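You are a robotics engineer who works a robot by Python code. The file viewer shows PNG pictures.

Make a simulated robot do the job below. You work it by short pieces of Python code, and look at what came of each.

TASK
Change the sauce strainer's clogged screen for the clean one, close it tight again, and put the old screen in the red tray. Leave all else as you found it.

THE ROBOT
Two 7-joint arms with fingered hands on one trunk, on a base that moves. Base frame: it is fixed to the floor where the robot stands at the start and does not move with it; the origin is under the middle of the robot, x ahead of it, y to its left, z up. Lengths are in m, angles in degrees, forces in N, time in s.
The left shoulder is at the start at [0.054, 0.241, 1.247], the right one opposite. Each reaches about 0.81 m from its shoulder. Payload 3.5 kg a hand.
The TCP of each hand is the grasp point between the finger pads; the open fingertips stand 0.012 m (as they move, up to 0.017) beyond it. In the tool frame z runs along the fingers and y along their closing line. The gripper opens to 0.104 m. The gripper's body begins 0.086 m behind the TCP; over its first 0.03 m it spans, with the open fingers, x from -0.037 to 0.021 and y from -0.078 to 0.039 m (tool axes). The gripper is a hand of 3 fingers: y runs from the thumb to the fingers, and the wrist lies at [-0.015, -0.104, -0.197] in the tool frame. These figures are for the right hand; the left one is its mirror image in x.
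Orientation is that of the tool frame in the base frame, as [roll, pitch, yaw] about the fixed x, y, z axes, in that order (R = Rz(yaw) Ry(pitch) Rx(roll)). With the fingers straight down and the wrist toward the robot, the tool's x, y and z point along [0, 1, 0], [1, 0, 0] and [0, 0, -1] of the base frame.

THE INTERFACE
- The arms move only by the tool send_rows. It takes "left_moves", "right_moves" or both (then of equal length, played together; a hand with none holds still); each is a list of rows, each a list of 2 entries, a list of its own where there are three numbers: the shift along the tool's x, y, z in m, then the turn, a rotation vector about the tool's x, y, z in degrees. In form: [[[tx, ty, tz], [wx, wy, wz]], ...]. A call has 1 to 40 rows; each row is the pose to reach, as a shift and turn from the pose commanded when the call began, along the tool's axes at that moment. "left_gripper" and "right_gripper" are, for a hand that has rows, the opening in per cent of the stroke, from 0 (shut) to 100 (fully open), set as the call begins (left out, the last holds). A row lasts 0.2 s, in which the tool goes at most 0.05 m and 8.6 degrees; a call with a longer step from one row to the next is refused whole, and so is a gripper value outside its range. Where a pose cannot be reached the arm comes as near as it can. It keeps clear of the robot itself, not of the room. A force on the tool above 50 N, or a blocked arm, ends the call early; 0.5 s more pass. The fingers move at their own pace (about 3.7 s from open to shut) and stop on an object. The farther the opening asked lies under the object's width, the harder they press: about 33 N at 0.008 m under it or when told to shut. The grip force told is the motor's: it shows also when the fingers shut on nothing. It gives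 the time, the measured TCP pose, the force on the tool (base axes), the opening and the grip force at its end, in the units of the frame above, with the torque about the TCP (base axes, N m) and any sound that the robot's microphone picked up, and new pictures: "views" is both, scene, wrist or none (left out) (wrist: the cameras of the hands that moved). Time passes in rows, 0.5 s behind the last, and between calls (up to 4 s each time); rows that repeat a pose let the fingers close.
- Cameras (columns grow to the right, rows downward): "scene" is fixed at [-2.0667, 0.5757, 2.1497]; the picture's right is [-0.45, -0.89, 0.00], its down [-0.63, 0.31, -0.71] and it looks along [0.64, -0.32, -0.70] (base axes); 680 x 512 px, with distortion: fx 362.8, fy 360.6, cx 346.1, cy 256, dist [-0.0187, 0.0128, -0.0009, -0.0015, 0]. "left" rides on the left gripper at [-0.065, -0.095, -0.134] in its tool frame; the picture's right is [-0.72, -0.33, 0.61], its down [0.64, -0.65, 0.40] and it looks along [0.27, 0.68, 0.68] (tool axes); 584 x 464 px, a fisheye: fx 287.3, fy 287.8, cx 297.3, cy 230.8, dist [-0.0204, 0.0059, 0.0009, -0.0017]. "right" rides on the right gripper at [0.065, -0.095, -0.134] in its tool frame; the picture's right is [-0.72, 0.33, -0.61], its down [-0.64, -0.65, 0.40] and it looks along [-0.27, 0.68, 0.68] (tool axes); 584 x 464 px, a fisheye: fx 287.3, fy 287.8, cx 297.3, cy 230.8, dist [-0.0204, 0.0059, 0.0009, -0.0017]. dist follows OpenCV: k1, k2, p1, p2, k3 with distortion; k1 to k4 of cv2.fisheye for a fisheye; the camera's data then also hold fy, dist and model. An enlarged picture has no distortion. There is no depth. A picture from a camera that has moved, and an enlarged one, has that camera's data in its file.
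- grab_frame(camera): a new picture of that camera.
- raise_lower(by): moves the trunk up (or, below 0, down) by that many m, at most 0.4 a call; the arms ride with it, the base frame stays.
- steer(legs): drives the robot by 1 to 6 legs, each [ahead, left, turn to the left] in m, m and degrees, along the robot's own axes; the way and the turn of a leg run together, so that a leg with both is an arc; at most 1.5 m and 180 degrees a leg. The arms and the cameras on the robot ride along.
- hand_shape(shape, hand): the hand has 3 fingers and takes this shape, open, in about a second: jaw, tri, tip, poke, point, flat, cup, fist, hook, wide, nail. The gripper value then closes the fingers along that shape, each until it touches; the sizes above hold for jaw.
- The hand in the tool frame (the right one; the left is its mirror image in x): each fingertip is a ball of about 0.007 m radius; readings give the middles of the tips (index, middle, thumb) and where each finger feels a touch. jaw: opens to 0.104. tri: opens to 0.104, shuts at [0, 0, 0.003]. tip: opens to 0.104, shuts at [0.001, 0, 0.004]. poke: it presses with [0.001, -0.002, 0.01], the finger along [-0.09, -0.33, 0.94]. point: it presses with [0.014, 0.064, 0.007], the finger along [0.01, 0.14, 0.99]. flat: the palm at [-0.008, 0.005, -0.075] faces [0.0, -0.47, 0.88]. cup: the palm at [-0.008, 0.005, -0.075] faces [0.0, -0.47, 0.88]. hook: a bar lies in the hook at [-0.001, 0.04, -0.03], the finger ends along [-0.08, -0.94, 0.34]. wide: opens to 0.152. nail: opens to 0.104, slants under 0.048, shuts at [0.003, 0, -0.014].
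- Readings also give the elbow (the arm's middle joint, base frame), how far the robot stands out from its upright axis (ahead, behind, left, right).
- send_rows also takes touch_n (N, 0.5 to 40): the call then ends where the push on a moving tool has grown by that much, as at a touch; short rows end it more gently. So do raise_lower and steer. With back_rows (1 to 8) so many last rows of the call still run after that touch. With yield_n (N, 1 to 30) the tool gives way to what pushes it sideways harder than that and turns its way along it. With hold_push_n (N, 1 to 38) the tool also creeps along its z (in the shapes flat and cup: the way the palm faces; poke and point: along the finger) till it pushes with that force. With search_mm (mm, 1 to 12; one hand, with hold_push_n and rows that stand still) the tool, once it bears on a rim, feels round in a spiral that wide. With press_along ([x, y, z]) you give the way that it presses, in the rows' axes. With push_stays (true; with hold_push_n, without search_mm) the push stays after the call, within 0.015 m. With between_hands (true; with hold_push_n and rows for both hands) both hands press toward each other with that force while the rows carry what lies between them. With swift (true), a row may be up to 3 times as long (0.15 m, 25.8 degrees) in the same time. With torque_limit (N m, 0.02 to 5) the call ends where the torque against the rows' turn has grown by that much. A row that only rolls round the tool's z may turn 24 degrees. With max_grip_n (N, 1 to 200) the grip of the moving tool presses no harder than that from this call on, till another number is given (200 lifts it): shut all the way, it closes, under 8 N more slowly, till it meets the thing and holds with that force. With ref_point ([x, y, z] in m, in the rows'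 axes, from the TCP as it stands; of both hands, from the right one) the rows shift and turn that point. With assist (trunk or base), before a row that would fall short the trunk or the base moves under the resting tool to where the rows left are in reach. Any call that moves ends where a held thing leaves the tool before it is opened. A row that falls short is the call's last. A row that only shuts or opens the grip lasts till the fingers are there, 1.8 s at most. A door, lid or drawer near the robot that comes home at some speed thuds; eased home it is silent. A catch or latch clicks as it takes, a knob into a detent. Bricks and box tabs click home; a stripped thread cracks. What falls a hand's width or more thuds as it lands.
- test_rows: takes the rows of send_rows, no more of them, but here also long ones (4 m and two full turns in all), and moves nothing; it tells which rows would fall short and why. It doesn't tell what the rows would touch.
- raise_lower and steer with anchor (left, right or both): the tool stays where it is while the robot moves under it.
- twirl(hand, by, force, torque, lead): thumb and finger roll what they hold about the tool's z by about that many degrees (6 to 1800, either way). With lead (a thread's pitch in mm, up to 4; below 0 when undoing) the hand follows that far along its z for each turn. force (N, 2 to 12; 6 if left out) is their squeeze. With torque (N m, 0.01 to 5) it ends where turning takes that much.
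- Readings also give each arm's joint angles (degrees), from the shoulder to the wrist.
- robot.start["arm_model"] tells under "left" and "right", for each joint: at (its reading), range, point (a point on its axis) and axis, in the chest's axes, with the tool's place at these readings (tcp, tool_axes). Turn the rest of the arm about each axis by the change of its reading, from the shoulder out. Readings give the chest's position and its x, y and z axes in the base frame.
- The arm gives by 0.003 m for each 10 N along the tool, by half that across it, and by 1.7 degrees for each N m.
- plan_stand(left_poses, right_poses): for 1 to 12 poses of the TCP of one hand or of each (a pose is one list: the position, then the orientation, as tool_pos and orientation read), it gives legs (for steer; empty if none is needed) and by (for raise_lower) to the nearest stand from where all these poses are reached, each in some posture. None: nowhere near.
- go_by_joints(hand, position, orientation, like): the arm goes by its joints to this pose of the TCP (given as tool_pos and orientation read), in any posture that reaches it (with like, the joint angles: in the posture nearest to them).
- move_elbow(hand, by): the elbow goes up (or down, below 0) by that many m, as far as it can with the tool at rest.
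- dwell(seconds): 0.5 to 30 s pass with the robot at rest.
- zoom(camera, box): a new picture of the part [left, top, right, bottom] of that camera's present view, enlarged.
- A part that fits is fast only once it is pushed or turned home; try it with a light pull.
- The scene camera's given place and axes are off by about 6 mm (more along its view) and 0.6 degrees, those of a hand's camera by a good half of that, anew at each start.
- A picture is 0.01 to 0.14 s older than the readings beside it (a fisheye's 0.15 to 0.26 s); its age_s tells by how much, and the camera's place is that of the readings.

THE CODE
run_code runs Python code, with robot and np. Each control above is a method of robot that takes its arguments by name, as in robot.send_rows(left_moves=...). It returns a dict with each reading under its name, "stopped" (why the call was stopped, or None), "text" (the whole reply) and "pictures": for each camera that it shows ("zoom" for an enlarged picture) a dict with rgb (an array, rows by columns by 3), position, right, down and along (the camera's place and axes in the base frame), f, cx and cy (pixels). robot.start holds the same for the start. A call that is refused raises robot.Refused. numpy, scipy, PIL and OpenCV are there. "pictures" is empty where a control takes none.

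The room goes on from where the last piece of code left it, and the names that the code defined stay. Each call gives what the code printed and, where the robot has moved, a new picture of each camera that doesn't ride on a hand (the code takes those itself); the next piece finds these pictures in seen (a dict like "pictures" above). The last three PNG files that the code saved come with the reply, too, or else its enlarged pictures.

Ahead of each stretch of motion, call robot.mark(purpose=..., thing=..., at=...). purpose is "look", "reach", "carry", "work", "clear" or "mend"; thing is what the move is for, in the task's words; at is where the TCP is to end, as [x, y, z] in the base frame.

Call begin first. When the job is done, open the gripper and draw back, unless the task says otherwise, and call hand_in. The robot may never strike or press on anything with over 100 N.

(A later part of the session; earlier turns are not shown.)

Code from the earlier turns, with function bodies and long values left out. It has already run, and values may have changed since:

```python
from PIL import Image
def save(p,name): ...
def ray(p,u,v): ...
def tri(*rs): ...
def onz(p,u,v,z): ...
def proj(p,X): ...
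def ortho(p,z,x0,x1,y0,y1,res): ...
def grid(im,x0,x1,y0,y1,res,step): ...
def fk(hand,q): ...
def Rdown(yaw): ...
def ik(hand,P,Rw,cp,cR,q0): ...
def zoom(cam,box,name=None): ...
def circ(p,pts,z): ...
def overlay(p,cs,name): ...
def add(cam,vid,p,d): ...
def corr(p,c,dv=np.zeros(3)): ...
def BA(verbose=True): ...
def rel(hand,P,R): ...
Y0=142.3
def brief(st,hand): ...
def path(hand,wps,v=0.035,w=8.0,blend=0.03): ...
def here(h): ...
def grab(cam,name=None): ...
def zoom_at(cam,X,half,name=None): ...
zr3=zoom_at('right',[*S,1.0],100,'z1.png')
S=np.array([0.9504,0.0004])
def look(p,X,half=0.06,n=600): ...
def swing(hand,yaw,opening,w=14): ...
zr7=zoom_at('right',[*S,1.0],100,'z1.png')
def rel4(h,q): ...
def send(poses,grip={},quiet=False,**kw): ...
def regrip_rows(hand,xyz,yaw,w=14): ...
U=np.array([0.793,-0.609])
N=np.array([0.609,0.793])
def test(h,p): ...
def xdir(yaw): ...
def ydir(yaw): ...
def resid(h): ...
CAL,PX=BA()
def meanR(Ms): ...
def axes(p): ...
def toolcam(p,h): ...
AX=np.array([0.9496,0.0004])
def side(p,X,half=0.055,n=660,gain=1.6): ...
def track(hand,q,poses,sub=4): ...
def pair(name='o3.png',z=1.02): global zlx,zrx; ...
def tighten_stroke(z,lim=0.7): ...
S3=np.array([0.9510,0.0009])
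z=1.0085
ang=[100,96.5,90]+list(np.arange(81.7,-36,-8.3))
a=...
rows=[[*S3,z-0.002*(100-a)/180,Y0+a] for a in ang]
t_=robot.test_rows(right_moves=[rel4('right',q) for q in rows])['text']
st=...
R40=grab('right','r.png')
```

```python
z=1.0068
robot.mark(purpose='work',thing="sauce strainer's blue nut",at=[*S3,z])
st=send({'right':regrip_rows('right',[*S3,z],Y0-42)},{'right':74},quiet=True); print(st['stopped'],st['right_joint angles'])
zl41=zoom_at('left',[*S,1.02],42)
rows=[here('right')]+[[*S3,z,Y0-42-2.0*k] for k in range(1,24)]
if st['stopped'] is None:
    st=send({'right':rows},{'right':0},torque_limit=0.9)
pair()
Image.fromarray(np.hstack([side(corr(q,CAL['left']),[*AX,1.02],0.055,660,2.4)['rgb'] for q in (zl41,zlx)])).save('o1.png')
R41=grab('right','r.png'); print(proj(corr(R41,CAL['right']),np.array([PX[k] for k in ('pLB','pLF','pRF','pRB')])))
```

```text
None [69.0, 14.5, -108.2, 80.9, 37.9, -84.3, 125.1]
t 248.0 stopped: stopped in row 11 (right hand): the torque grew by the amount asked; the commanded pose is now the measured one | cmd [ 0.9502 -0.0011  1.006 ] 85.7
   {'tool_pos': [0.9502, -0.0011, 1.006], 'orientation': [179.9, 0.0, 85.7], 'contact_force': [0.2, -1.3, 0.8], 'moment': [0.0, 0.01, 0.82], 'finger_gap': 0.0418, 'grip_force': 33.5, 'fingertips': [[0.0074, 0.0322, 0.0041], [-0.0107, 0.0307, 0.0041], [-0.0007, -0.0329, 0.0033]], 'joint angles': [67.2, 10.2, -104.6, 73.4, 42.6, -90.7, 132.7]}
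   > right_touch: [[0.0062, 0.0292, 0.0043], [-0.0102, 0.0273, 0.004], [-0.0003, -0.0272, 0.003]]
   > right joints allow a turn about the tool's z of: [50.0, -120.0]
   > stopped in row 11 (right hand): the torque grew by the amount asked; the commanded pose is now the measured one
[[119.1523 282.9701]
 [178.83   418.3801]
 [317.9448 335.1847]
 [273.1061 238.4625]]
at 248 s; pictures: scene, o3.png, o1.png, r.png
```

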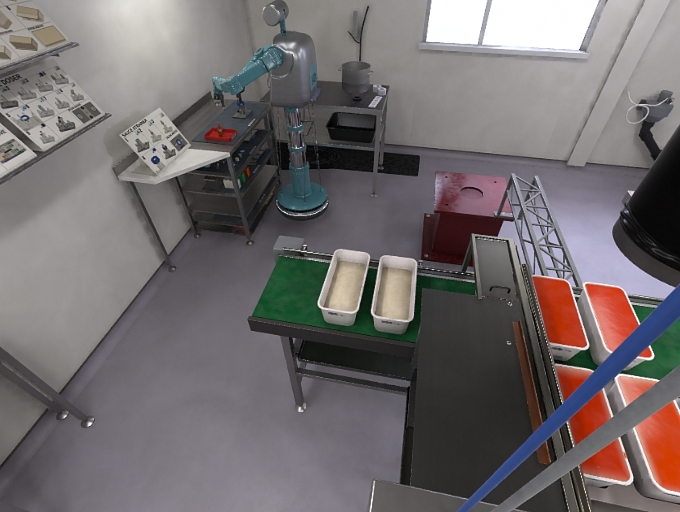

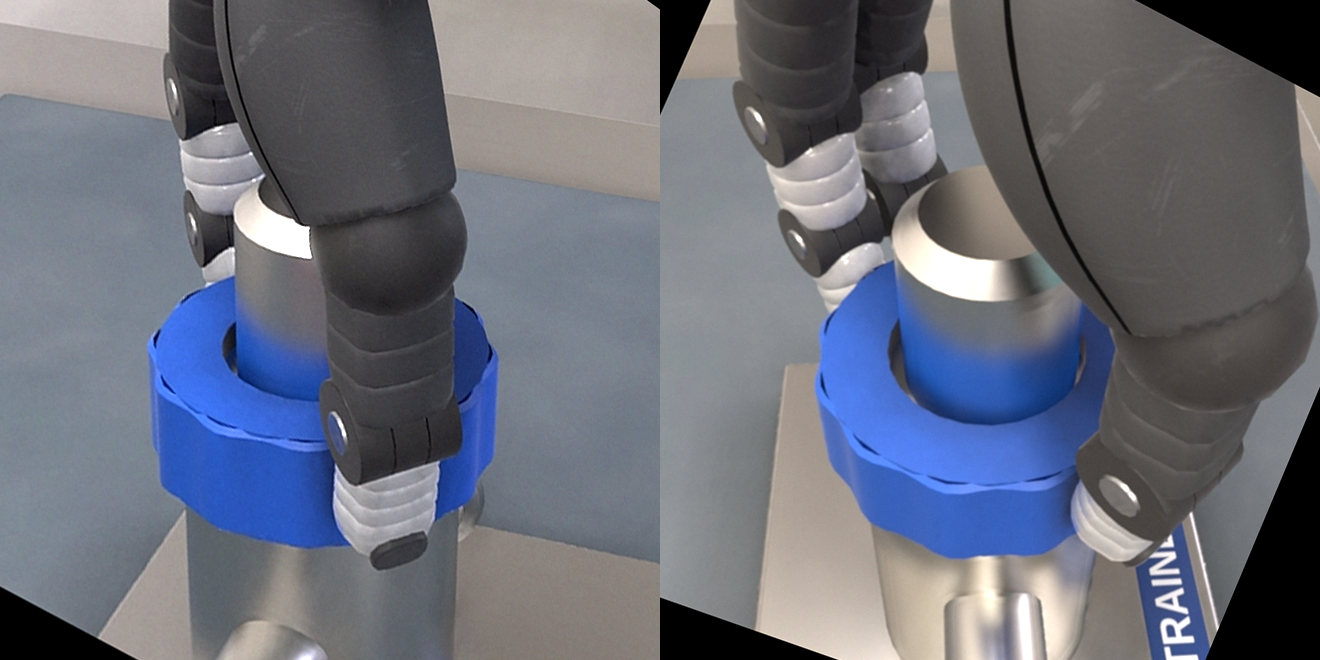

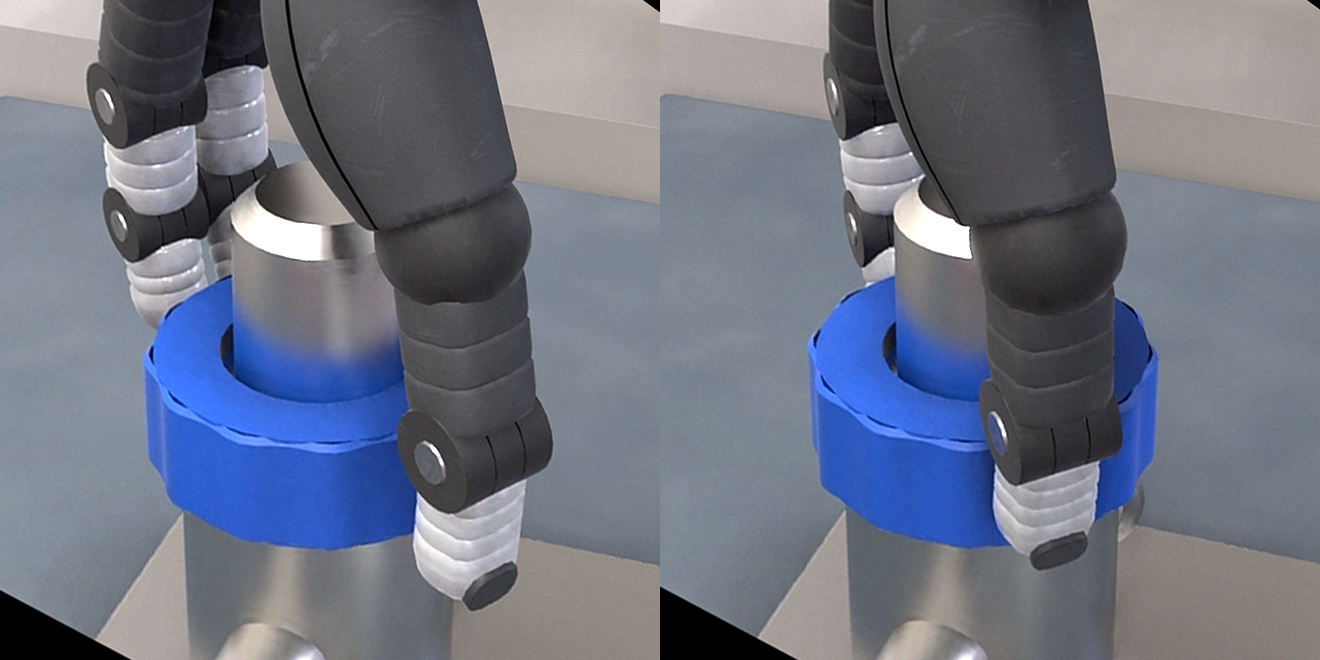

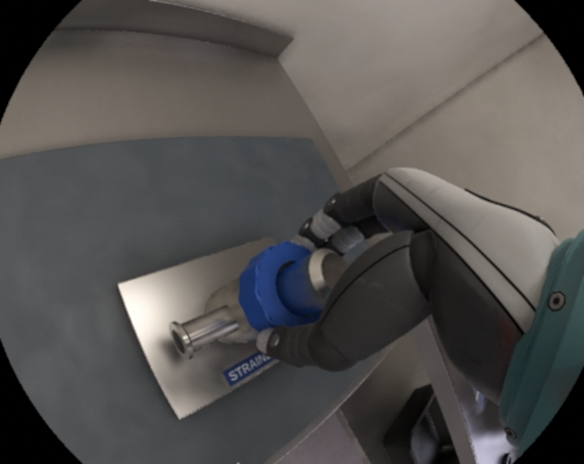

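```python
h=here('right'); E=S+0.08*U-0.04*N
robot.mark(purpose='clear',thing="sauce strainer's blue nut",at=[*E,1.15])
p=path('right',[[h[0],h[1],1.10,h[3]],[*E,1.15,Y0-35]],v=0.028,blend=0.025)
test('right',p)
st=send({'right':[h]+list(p)},{'right':80})
zf=zoom('scene',[190,75,275,150],'z1.png'); zlf=zoom_at('left',[*S,0.99],55,'z2.png'); Lf=grab('left','l.png')
```

```text
every row is in reach
right fingertips at the last pose, as now bent (base frame): [[1.015, -0.065, 1.147], [1.019, -0.083, 1.147], [0.954, -0.09, 1.148]]
t 251.4 stopped: None | cmd [ 0.9895 -0.08    1.15  ] 107.3
   {'tool_pos': [0.985, -0.0806, 1.1505], 'orientation': [179.9, 0.0, 106.0], 'contact_force': [0.3, 1.0, 0.1], 'moment': [-0.01, -0.01, -0.02], 'finger_gap': 0.0848, 'grip_force': 0.1, 'fingertips': [[0.0062, 0.0478, 0.0041], [-0.0111, 0.0491, 0.0042], [-0.0001, -0.05, 0.0026]], 'joint angles': [84.3, 39.0, -103.0, 117.6, 44.9, -95.2, 119.3]}
   > right joints allow a turn about the tool's z of: [70.0, -80.0]
at 251 s; pictures: scene, z1.png, z2.png, l.png
```

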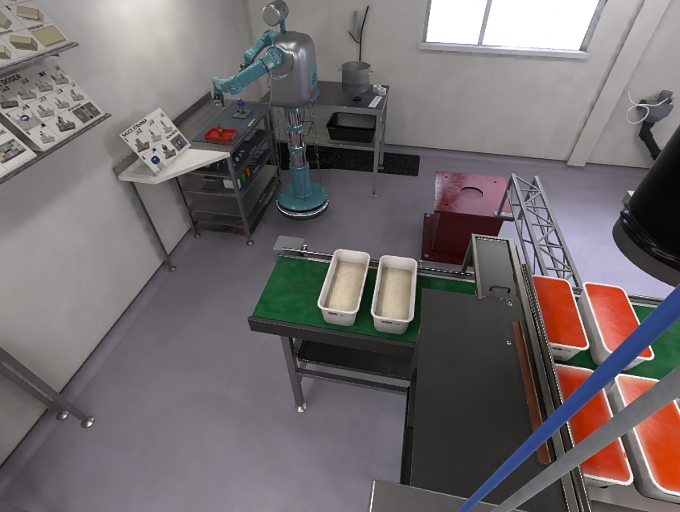

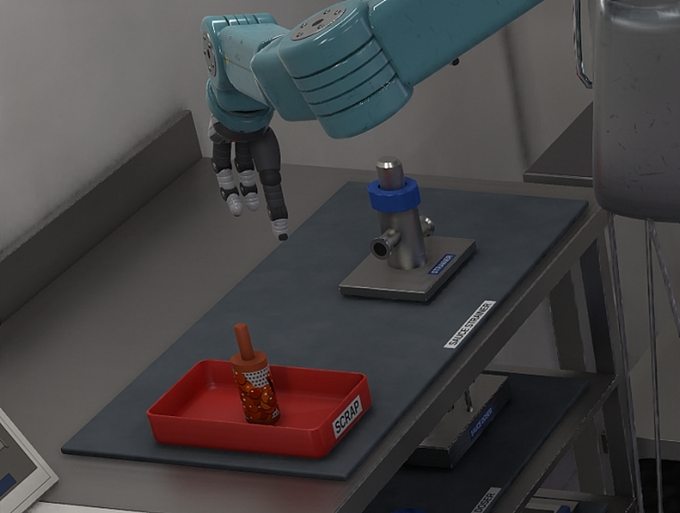

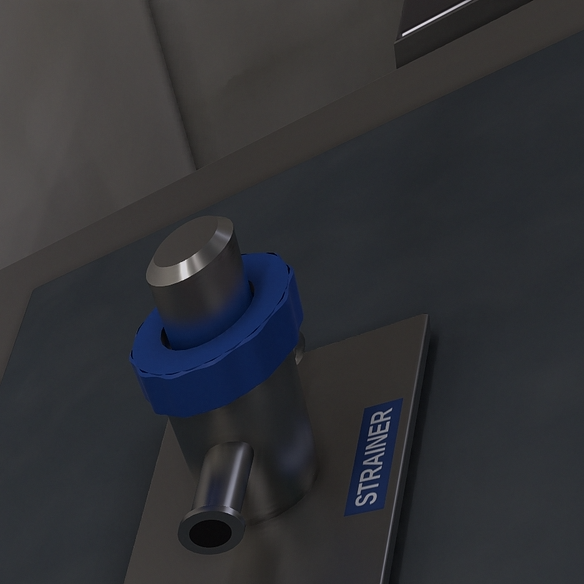

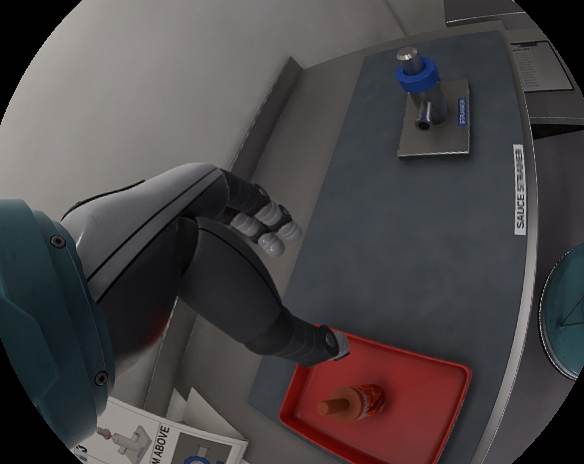

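Request:
hand_in()

```text
Handed in.
```

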